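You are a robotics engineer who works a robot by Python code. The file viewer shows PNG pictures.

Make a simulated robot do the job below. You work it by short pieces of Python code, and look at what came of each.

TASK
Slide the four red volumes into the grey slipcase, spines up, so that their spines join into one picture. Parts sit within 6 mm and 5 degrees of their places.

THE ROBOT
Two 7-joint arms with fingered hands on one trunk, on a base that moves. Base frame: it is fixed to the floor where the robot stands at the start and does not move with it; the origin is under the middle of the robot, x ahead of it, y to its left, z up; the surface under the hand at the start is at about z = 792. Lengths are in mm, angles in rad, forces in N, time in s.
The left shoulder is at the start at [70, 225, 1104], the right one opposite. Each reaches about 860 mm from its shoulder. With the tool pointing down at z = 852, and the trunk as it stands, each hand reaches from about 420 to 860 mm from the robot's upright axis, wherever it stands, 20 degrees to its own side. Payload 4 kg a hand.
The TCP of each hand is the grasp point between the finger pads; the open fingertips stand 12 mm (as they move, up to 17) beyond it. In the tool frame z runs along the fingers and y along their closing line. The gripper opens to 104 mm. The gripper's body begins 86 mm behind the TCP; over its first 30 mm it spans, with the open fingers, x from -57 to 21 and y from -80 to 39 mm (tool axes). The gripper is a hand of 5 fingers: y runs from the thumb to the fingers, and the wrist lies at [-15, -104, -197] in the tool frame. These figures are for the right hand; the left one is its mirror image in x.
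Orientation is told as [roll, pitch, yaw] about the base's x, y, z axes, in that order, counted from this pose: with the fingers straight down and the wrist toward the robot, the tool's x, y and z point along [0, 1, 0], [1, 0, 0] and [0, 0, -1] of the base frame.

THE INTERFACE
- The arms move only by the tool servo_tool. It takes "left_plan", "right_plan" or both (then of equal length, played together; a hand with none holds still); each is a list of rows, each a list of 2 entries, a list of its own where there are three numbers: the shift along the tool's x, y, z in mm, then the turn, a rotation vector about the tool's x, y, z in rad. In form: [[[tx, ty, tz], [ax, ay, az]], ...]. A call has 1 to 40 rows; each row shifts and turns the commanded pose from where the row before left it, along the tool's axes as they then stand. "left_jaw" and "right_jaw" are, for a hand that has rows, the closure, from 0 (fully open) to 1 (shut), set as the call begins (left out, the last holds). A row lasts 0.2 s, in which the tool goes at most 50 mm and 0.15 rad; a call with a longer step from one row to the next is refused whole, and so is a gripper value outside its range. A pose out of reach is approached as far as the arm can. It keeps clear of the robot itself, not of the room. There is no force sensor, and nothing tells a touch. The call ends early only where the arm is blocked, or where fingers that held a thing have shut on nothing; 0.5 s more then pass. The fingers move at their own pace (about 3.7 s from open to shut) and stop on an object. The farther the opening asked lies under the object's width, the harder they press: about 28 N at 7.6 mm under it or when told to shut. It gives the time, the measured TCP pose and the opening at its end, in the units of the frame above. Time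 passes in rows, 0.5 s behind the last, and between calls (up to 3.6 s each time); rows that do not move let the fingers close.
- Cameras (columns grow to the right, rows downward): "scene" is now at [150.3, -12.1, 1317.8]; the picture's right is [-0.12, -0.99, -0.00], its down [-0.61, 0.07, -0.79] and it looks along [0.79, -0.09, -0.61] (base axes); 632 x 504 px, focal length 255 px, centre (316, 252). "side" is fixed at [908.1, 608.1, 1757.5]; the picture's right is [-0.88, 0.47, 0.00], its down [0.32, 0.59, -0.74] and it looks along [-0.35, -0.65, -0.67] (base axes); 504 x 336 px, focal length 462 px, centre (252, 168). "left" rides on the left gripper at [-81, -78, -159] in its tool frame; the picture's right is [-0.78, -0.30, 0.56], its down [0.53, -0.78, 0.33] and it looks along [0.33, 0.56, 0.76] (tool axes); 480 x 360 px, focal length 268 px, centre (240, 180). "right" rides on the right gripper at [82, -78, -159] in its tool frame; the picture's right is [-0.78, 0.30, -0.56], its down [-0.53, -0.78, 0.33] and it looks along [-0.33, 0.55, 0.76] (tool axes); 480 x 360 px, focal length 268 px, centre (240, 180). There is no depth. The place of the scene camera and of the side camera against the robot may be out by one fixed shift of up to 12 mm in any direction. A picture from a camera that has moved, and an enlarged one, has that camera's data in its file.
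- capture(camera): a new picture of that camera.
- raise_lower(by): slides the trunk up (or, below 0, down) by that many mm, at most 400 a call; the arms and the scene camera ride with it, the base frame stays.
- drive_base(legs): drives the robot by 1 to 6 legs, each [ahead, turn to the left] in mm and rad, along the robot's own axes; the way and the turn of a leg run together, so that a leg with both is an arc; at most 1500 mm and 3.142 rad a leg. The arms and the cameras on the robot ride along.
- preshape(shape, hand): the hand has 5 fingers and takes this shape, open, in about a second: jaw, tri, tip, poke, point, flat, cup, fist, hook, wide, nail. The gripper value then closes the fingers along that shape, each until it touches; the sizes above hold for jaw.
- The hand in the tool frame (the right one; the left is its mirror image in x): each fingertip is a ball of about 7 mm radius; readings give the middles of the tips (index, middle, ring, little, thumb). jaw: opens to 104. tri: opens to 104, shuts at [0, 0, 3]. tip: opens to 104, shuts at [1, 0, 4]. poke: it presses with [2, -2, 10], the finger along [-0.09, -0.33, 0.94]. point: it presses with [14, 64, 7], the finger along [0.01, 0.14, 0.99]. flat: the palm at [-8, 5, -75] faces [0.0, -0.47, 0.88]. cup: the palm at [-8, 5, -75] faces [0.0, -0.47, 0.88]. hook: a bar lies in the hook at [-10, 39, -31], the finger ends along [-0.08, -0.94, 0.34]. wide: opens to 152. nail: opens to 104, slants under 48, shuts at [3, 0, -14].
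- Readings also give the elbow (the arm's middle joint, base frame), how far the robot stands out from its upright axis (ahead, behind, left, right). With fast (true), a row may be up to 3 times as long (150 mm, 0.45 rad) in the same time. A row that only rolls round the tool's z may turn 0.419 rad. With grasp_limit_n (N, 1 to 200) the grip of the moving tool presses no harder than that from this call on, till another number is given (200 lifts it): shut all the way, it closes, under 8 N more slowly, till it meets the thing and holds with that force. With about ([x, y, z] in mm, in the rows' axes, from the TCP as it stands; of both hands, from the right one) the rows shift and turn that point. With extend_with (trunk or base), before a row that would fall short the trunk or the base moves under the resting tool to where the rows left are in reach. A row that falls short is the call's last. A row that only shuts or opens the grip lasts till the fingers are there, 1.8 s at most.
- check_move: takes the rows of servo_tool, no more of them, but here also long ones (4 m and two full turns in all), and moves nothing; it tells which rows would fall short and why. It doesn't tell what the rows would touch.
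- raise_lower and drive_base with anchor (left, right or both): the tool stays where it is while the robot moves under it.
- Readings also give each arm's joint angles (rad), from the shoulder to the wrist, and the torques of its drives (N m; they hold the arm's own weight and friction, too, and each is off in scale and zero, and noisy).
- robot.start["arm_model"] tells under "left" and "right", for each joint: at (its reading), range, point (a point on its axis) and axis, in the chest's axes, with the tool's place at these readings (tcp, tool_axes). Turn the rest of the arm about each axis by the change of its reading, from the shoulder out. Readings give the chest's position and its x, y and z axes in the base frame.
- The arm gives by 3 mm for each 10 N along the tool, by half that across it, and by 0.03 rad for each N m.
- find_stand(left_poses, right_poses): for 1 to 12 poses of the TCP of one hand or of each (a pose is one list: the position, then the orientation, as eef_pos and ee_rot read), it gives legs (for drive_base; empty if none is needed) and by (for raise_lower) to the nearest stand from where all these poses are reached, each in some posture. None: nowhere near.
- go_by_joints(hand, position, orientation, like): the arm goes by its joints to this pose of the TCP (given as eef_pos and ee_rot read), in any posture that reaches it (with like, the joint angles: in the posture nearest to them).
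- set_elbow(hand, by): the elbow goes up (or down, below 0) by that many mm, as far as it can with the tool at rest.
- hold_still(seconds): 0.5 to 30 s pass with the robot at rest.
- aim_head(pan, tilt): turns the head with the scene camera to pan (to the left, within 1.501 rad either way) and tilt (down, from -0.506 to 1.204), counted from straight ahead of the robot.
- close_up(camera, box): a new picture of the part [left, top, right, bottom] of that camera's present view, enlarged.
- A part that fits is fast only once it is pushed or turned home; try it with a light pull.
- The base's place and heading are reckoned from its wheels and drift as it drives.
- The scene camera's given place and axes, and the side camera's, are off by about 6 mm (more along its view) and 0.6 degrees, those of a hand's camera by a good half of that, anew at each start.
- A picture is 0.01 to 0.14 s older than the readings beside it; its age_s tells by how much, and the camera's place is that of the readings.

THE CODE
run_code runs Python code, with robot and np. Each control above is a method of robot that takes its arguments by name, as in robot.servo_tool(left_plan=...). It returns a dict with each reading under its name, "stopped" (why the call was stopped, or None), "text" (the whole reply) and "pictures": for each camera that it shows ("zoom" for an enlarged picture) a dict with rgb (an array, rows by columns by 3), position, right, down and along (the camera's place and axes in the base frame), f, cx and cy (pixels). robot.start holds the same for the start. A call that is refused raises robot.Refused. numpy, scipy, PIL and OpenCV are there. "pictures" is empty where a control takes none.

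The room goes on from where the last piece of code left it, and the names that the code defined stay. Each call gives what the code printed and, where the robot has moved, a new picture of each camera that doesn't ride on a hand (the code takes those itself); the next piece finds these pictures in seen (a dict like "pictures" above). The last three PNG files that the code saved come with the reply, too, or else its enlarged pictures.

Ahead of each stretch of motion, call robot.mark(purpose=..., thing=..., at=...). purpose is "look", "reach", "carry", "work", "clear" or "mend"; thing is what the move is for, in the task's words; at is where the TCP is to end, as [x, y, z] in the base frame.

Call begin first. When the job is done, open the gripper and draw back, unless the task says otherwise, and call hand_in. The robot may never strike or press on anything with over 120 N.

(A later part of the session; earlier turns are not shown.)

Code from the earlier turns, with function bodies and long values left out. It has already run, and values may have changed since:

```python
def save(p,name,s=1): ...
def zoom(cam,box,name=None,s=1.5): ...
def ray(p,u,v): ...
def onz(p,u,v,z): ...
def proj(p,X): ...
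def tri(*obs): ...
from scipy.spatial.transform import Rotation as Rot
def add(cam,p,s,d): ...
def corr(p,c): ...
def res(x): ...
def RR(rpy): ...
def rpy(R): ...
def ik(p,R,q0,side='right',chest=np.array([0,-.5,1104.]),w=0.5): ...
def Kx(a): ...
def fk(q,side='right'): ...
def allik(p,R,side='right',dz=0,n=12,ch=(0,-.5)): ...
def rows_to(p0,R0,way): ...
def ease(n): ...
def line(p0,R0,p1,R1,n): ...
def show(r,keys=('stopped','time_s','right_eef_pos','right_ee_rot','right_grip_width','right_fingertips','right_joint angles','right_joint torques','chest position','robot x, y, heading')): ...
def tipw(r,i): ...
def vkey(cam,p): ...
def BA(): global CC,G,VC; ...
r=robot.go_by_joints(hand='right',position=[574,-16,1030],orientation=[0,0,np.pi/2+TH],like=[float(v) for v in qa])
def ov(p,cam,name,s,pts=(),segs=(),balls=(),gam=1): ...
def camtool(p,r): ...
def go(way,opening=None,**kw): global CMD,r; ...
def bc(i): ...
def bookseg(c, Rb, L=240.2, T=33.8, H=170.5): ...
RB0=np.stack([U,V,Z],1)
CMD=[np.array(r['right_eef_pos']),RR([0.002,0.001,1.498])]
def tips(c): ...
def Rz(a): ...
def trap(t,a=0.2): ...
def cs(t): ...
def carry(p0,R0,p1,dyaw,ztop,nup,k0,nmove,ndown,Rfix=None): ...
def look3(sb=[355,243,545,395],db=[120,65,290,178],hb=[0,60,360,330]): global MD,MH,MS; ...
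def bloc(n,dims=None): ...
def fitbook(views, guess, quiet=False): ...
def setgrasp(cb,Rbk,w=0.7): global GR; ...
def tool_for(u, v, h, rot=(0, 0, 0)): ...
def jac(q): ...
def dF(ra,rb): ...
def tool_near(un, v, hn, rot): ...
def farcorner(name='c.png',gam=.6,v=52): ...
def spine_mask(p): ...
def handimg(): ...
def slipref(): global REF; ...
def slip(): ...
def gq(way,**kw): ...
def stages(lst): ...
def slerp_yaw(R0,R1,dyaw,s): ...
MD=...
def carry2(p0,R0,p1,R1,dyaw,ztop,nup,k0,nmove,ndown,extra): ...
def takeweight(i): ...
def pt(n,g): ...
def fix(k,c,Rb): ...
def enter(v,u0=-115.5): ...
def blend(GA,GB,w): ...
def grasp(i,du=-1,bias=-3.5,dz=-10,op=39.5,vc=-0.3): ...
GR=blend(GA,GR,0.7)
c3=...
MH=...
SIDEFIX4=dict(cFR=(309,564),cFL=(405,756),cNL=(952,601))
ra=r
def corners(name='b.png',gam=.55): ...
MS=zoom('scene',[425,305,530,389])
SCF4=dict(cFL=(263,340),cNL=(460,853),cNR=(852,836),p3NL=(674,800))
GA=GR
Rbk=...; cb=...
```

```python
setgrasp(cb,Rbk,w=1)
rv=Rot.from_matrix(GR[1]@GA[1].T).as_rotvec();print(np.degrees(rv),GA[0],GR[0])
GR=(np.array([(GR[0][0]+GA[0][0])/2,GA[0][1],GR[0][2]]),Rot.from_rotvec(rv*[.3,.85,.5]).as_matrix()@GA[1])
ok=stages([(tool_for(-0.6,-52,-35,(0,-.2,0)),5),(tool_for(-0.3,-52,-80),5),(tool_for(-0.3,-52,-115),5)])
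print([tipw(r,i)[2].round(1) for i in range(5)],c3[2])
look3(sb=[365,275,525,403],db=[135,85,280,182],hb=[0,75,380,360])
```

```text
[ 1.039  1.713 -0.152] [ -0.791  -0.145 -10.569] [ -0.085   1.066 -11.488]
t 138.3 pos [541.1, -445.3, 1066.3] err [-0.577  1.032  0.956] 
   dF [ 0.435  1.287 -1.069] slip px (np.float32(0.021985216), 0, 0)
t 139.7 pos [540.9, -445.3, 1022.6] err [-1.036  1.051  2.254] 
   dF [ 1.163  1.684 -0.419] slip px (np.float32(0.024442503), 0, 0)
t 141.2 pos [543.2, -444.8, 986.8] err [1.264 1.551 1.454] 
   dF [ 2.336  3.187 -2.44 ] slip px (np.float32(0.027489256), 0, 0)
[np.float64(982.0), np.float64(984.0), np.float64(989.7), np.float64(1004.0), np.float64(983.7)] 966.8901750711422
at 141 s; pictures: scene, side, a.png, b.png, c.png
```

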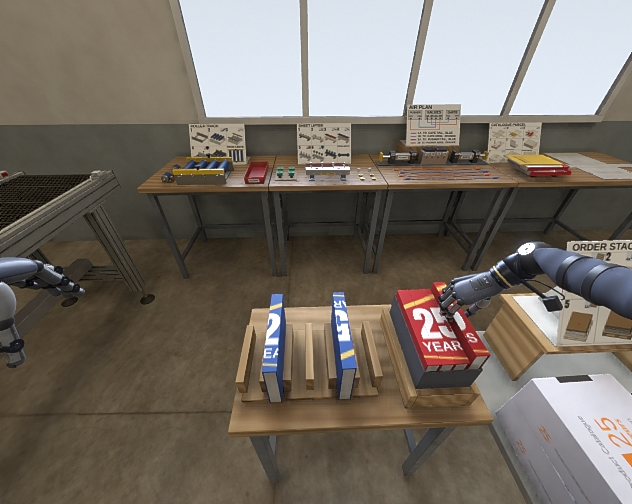

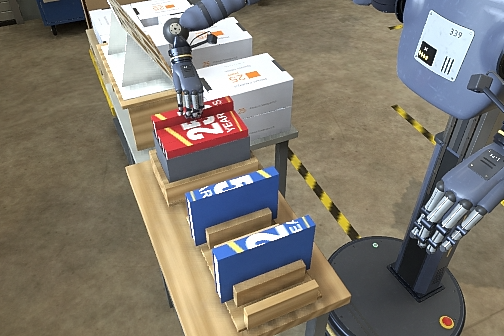

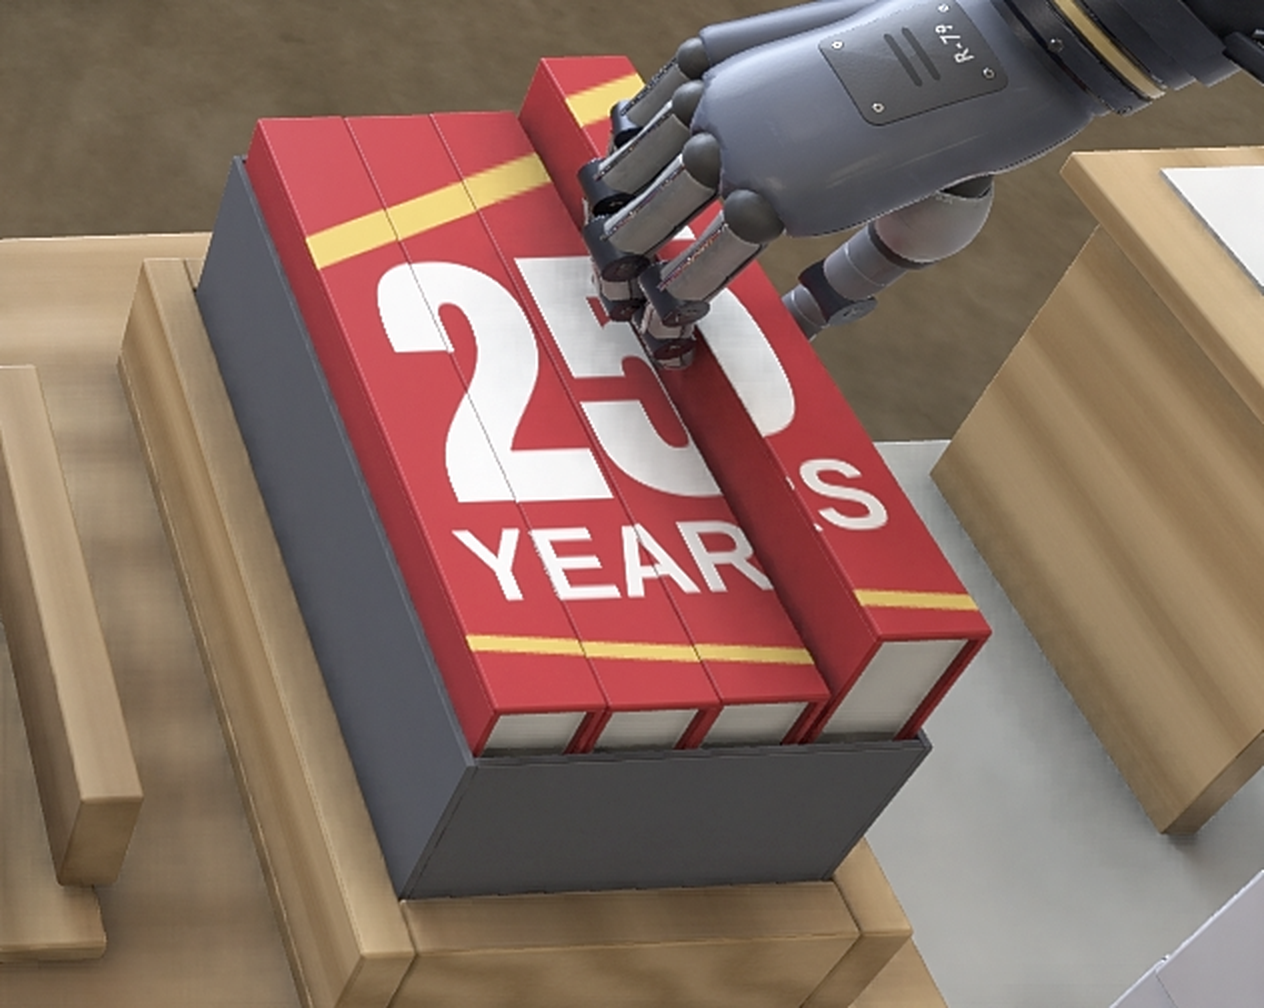

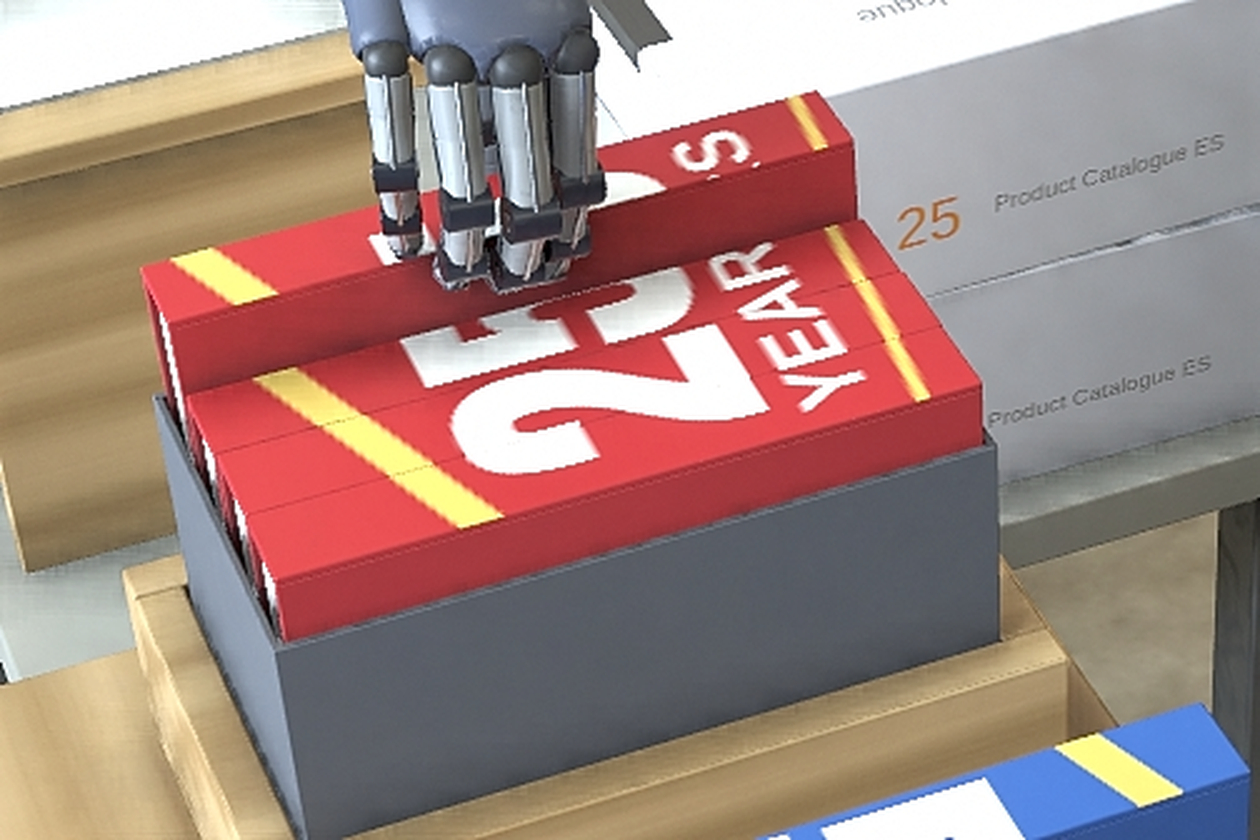

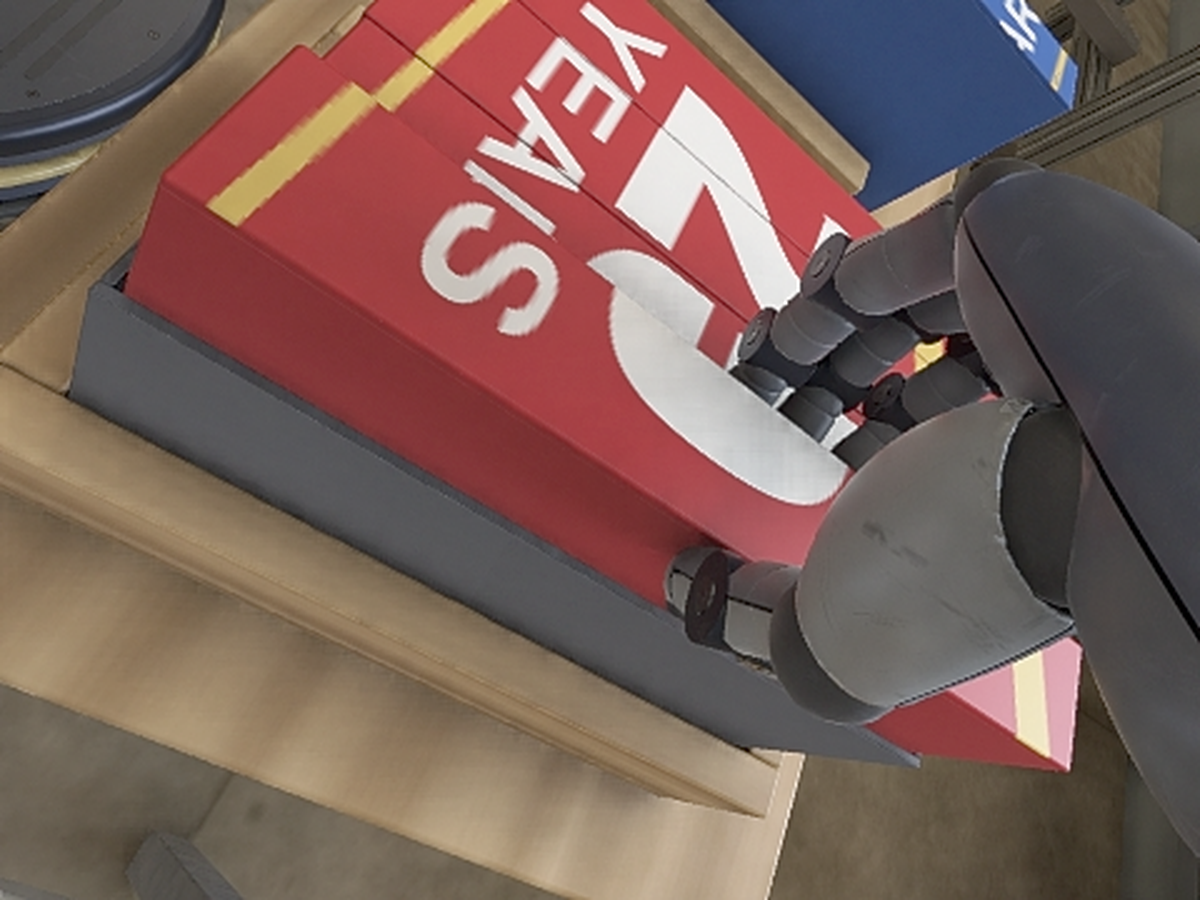

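```python
gq(line(*CMD,*tool_for(-0.6,-51.5,-122.3,(0.2,0,0)),3));print(tipw(r,0))
robot.mark(purpose='clear',thing='red volume with S',at=[470,-500,1120])
gq([tuple(CMD)]*3,opening=46);print(r['right_grip_width'])
look3(sb=[365,275,525,403],db=[135,85,280,182],hb=[0,75,380,360])
```

```text
t 142.2 pos [540.7, -443.4, 978.4] err [-0.977  2.391  0.355] 
[ 535.397 -422.287  973.584]
t 144.3 pos [540.9, -444.4, 978.3] err [-0.777  1.391  0.255] 
45.0
at 144 s; pictures: scene, side, a.png, b.png, c.png
```

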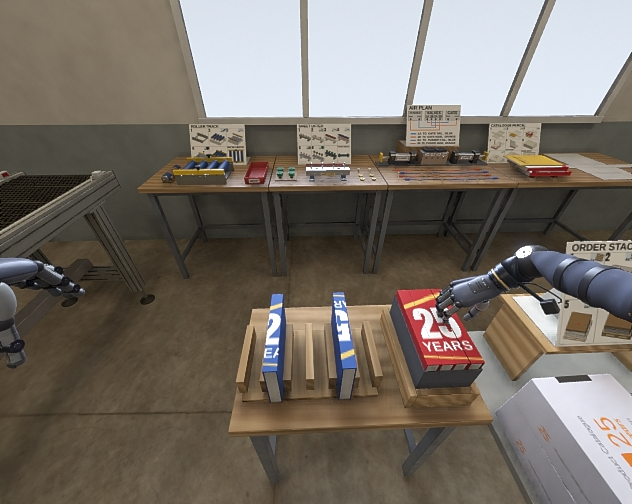

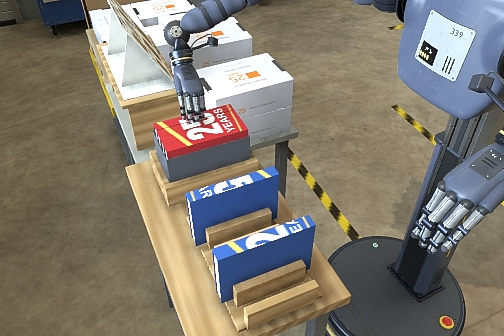

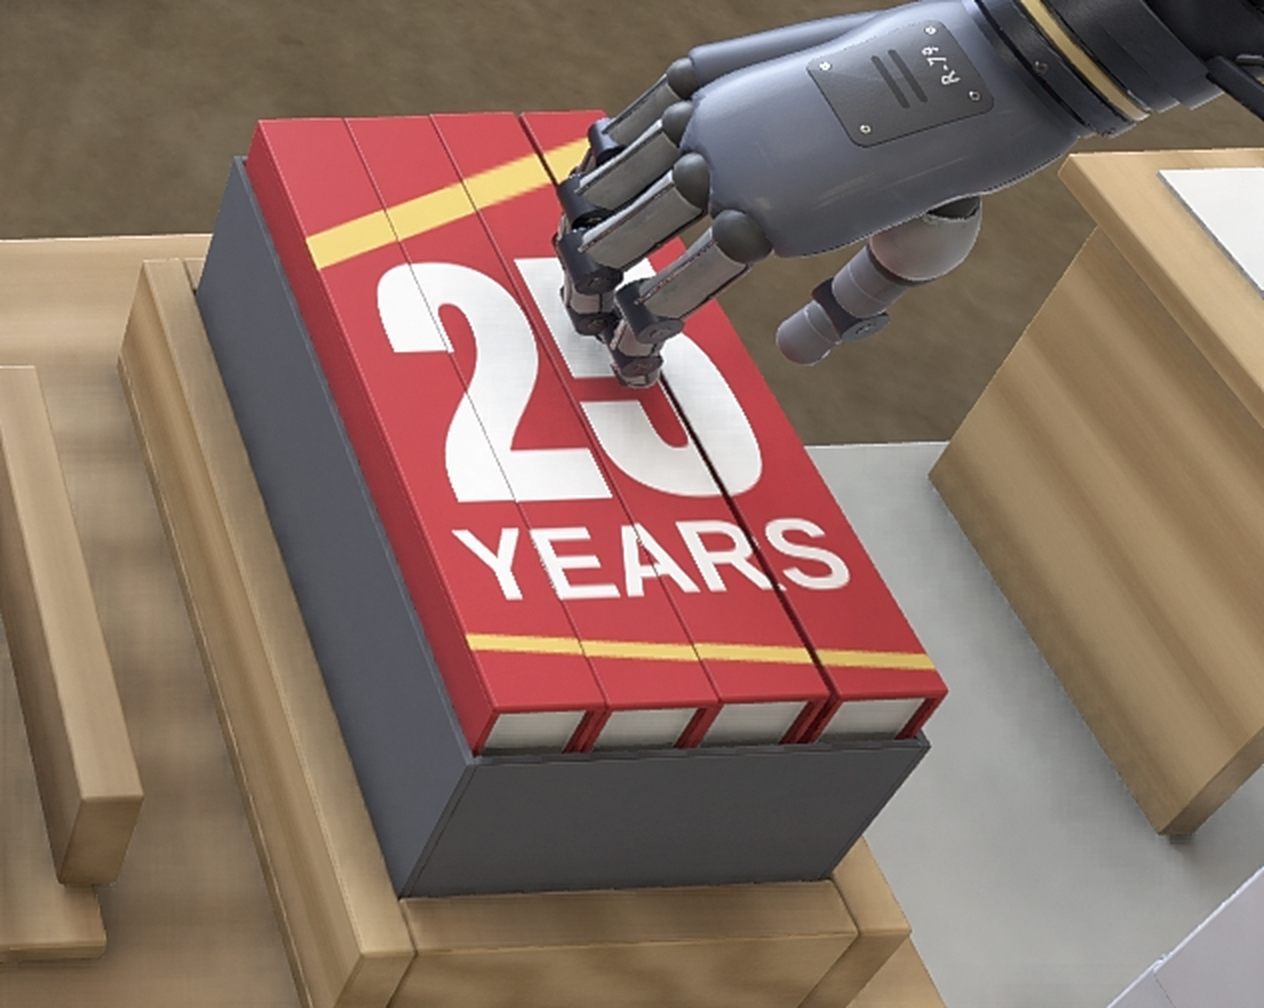

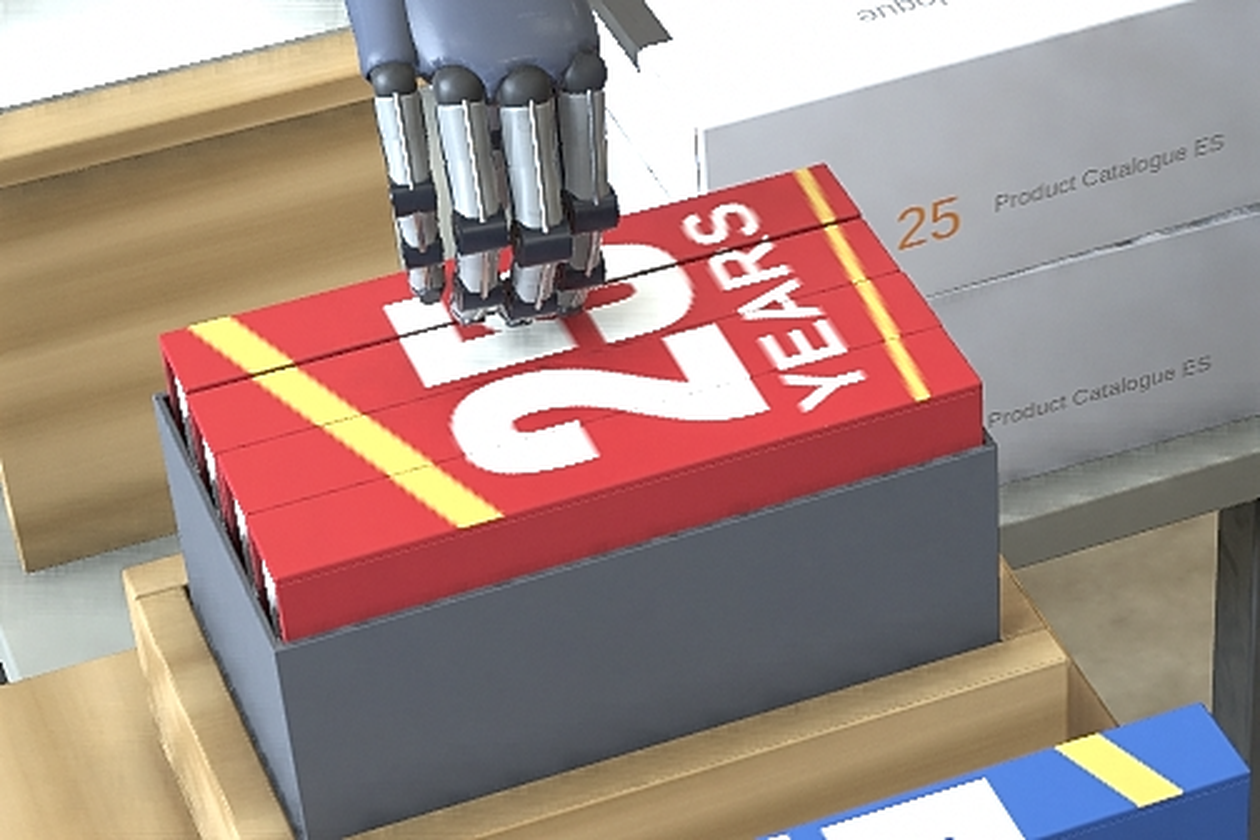

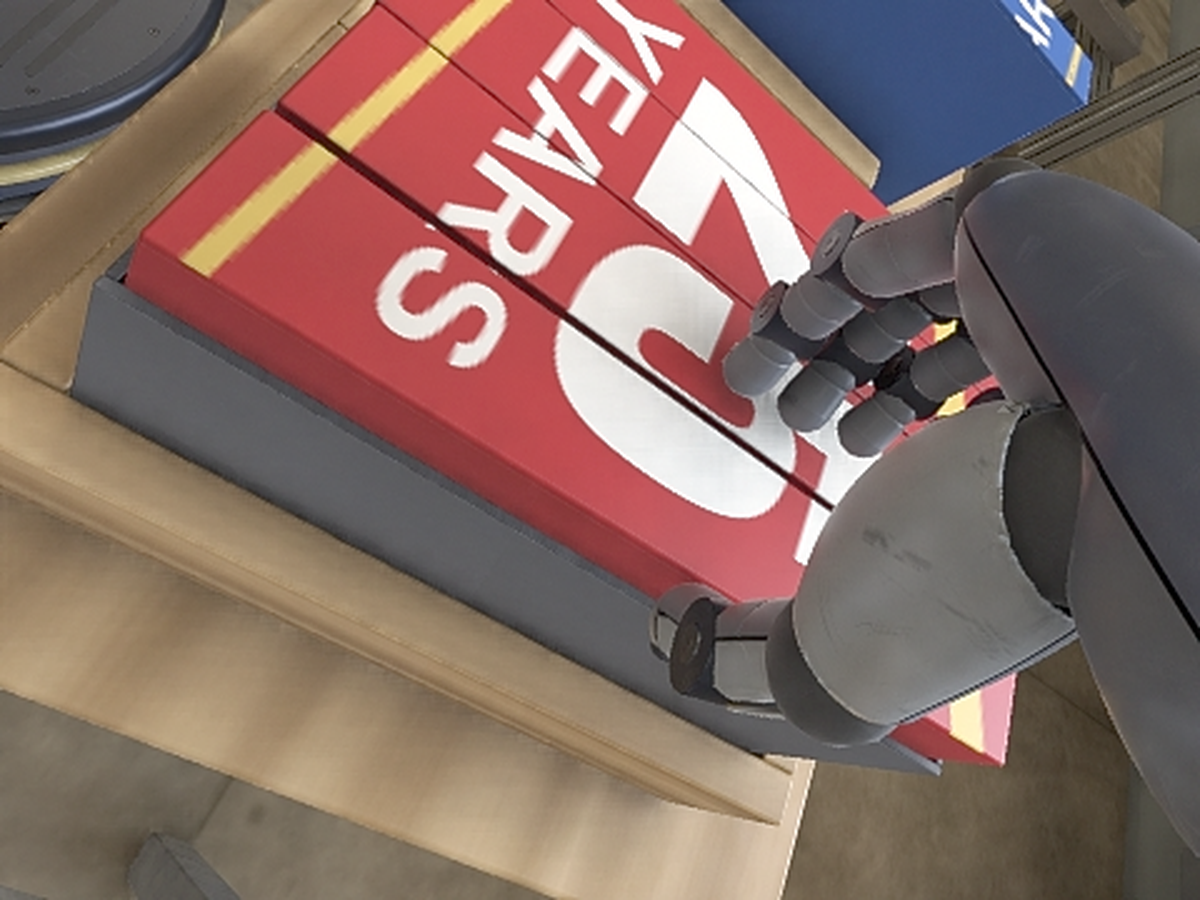

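```python
p0=CMD[0].copy();pe=np.array([480,-480,1130.]);n=10
way=[]
for k in range(1,n+1):
    s=cs((k-1)/(n-1));p=p0+(pe-p0)*s;p[2]=p0[2]+(pe[2]-p0[2])*cs(k/9);way.append((p,CMD[1]))
c=robot.check_move(right_plan=rows_to(*CMD,way));print(c['text'][:40])
robot.mark(purpose='clear',thing='the filled slipcase',at=[float(v) for v in pe])
gq(way,opening=104);print(r['right_grip_width'])
MS=zoom('scene',[365,275,525,403]);MD=zoom('side',[135,85,280,182]);MB=zoom('scene',[230,285,390,412])
ov(MS,'scene','a.png',2,gam=.85);ov(MD,'side','b.png',2.5)
ov(MB,'scene','c.png',2,gam=.85,segs=bookseg(bc(2),RB0)+bookseg(bc(5),RB0))
```

```text
every row is in reach
right fingertips a
t 146.6 pos [480.4, -480.2, 1131.8] err [ 0.4 -0.2  1.8] 
103.6
at 147 s; pictures: scene, side, a.png, b.png, c.png
```

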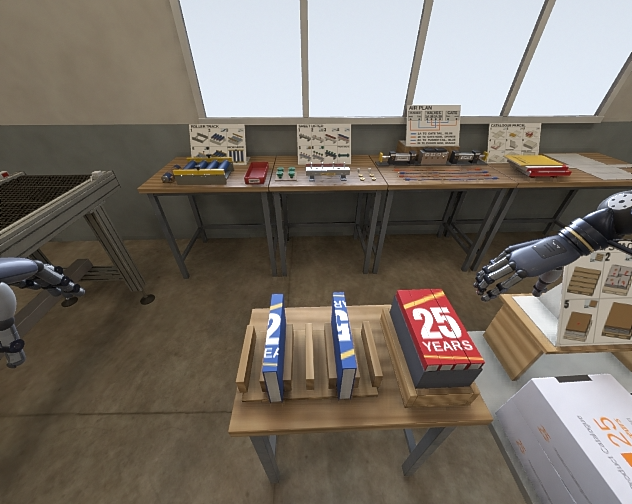

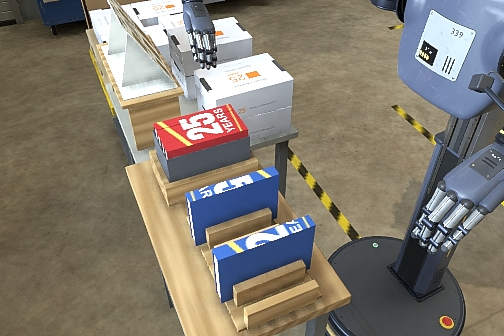

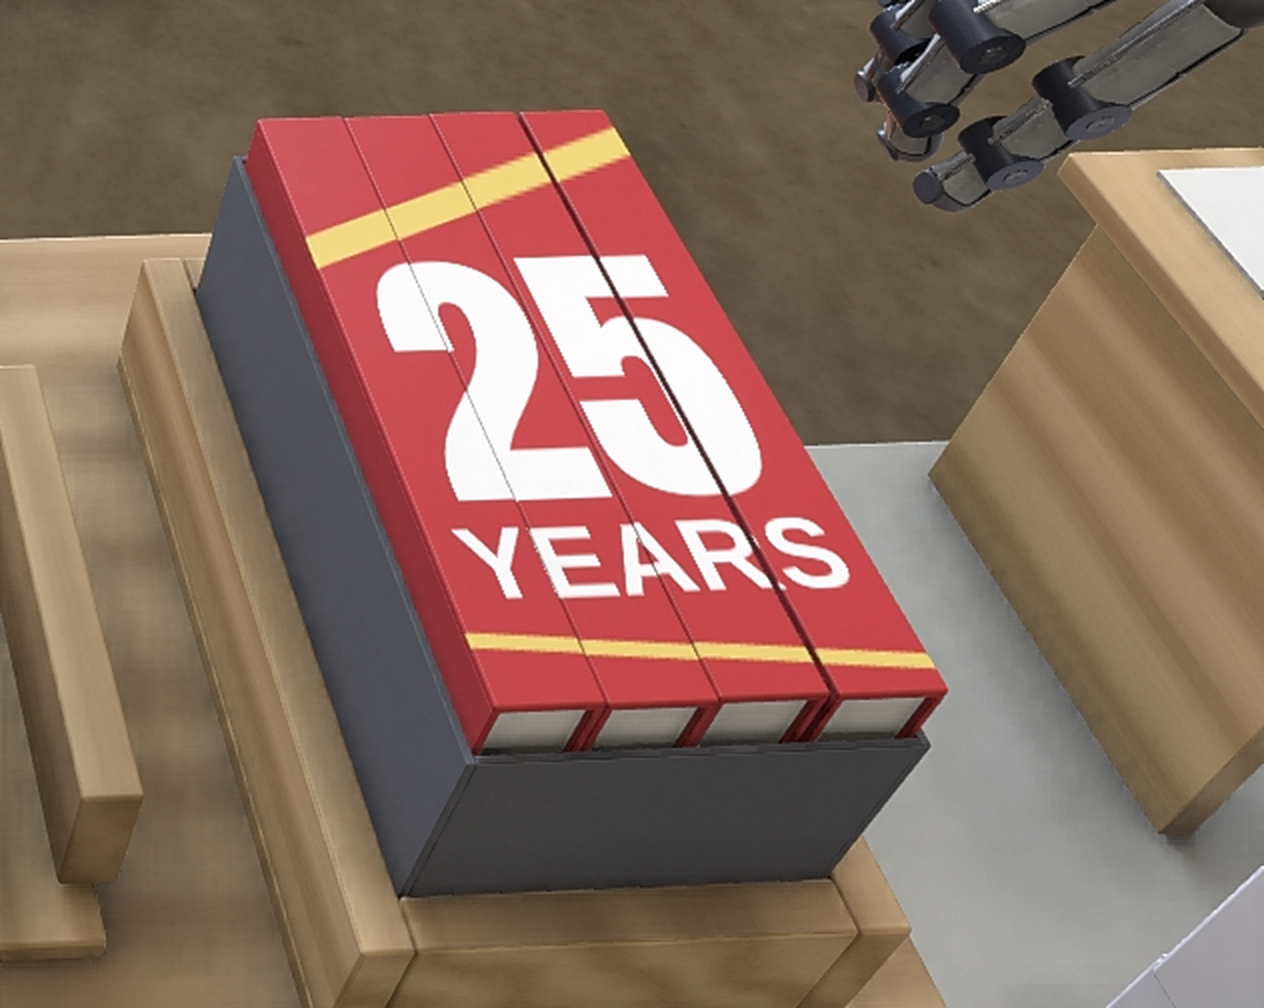

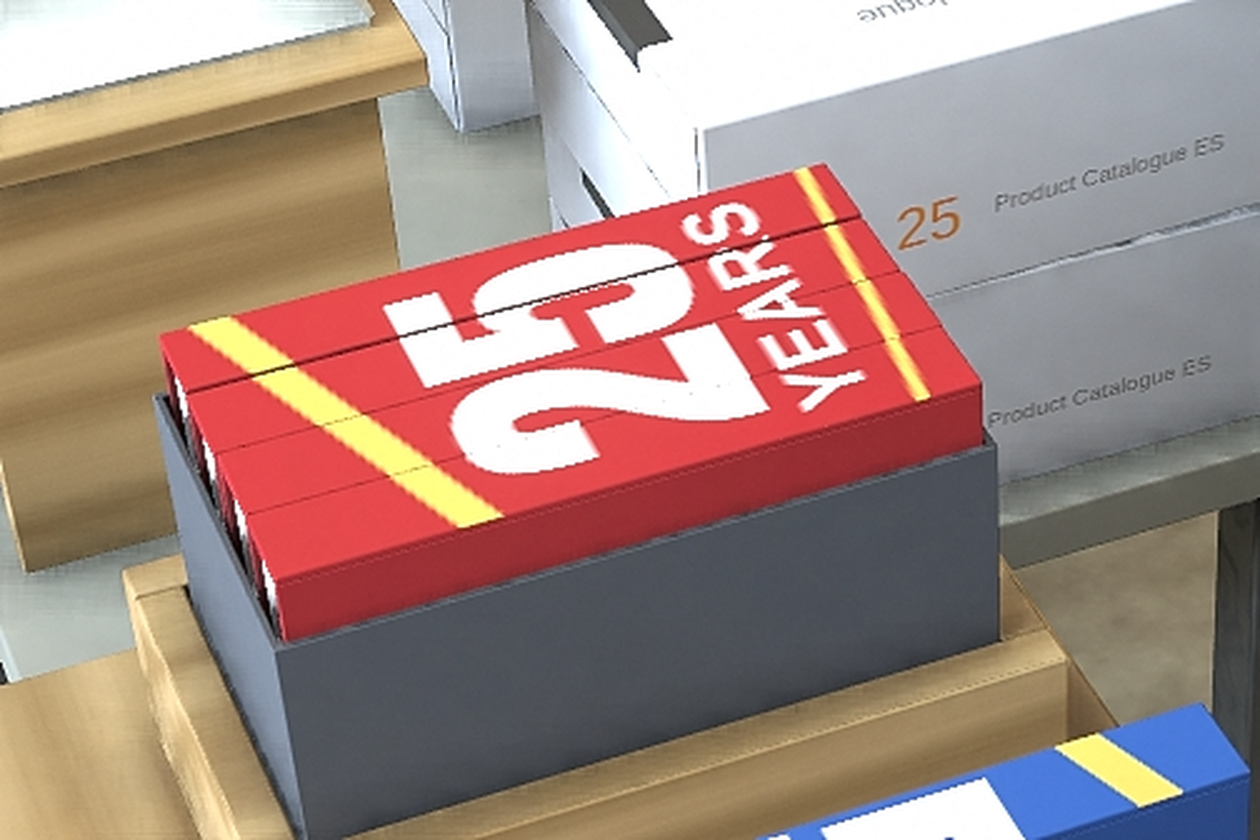

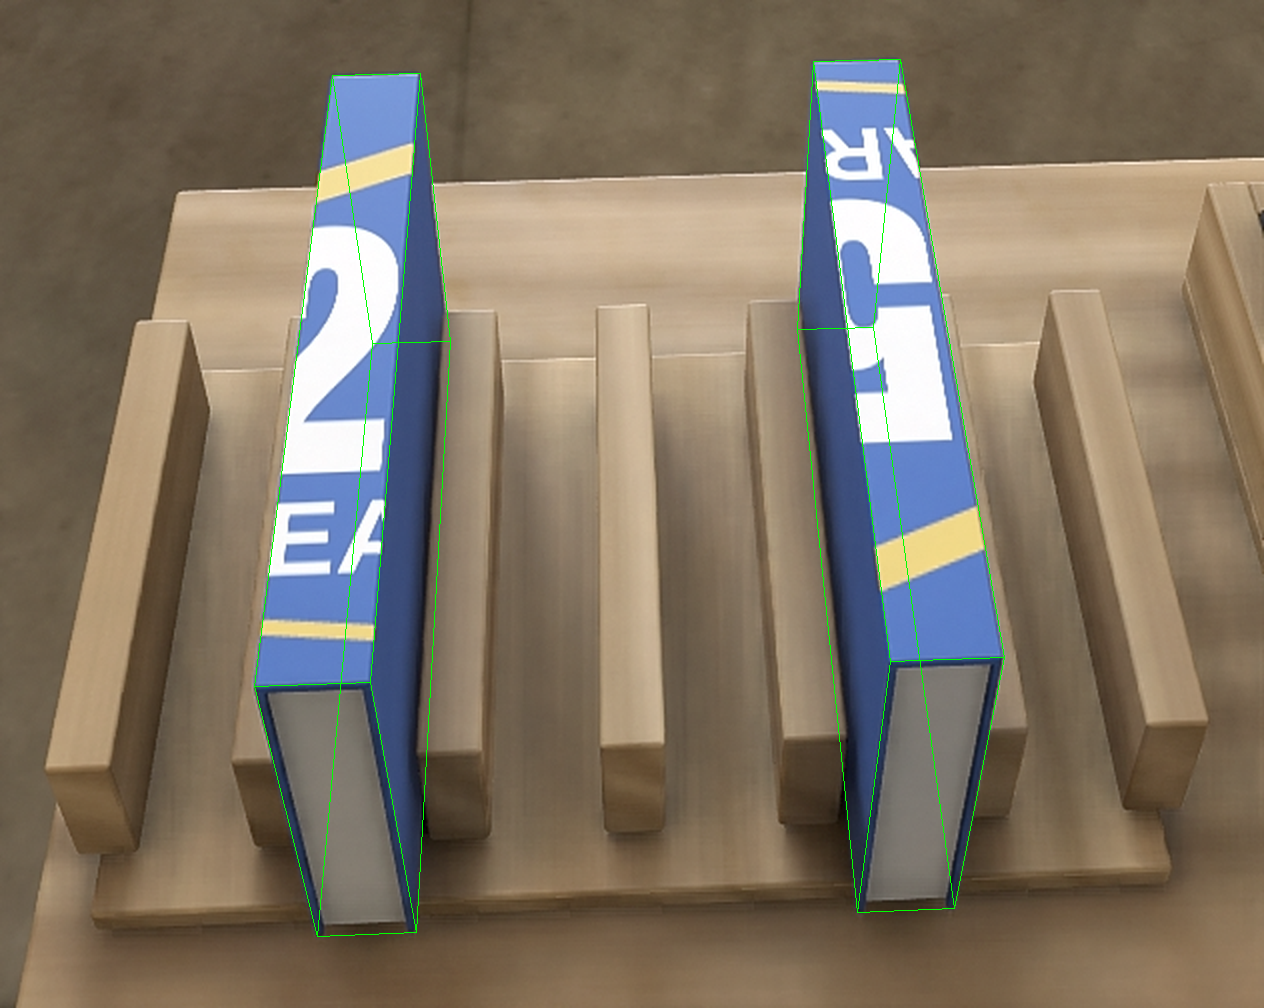

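```python
SC5=dict(cFL=(232,157),cNL=(467,766),cNR=(931,744));SD5=dict(cFR=(153,396),cFL=(276,651),cNL=(999,446))
fitbook([('scene',MS,2,dict(FL=(257,120),FR=(344,117),NL=(494,711),NR=(606,706),**SC5)),('side',MD,2.5,dict(FR=(245,516),FL=(278,580),NR=(941,325),NL=(983,381),**SD5))],[0,52,25],quiet=True)
fitbook([('scene',MS,2,dict(FL=(522,113),FR=(606,110),NL=(836,696),NR=(949,691),**SC5)),('side',MD,2.5,dict(FR=(157,335),FL=(185,391),NR=(824,163),NL=(862,214),**SD5))],[0,-52,25],quiet=True);
```

```text
rms 0.91 max 2.18 top centre [-0.83  52.163 25.691] [0.222 0.295 0.362] rot deg [-0.268 -0.043  0.011] [0.711 0.123 0.103] dims [240.306  34.04  170.623]
rms 0.80 max 1.95 top centre [ -0.483 -52.936  25.331] [0.232 0.345 0.385] rot deg [-0.456  0.124 -0.303] [0.716 0.127 0.115] dims [240.452  33.971 170.623]
at 147 s; pictures: none, as the robot has not moved
```

Request:
hand_in()

```text
Handed in.
```

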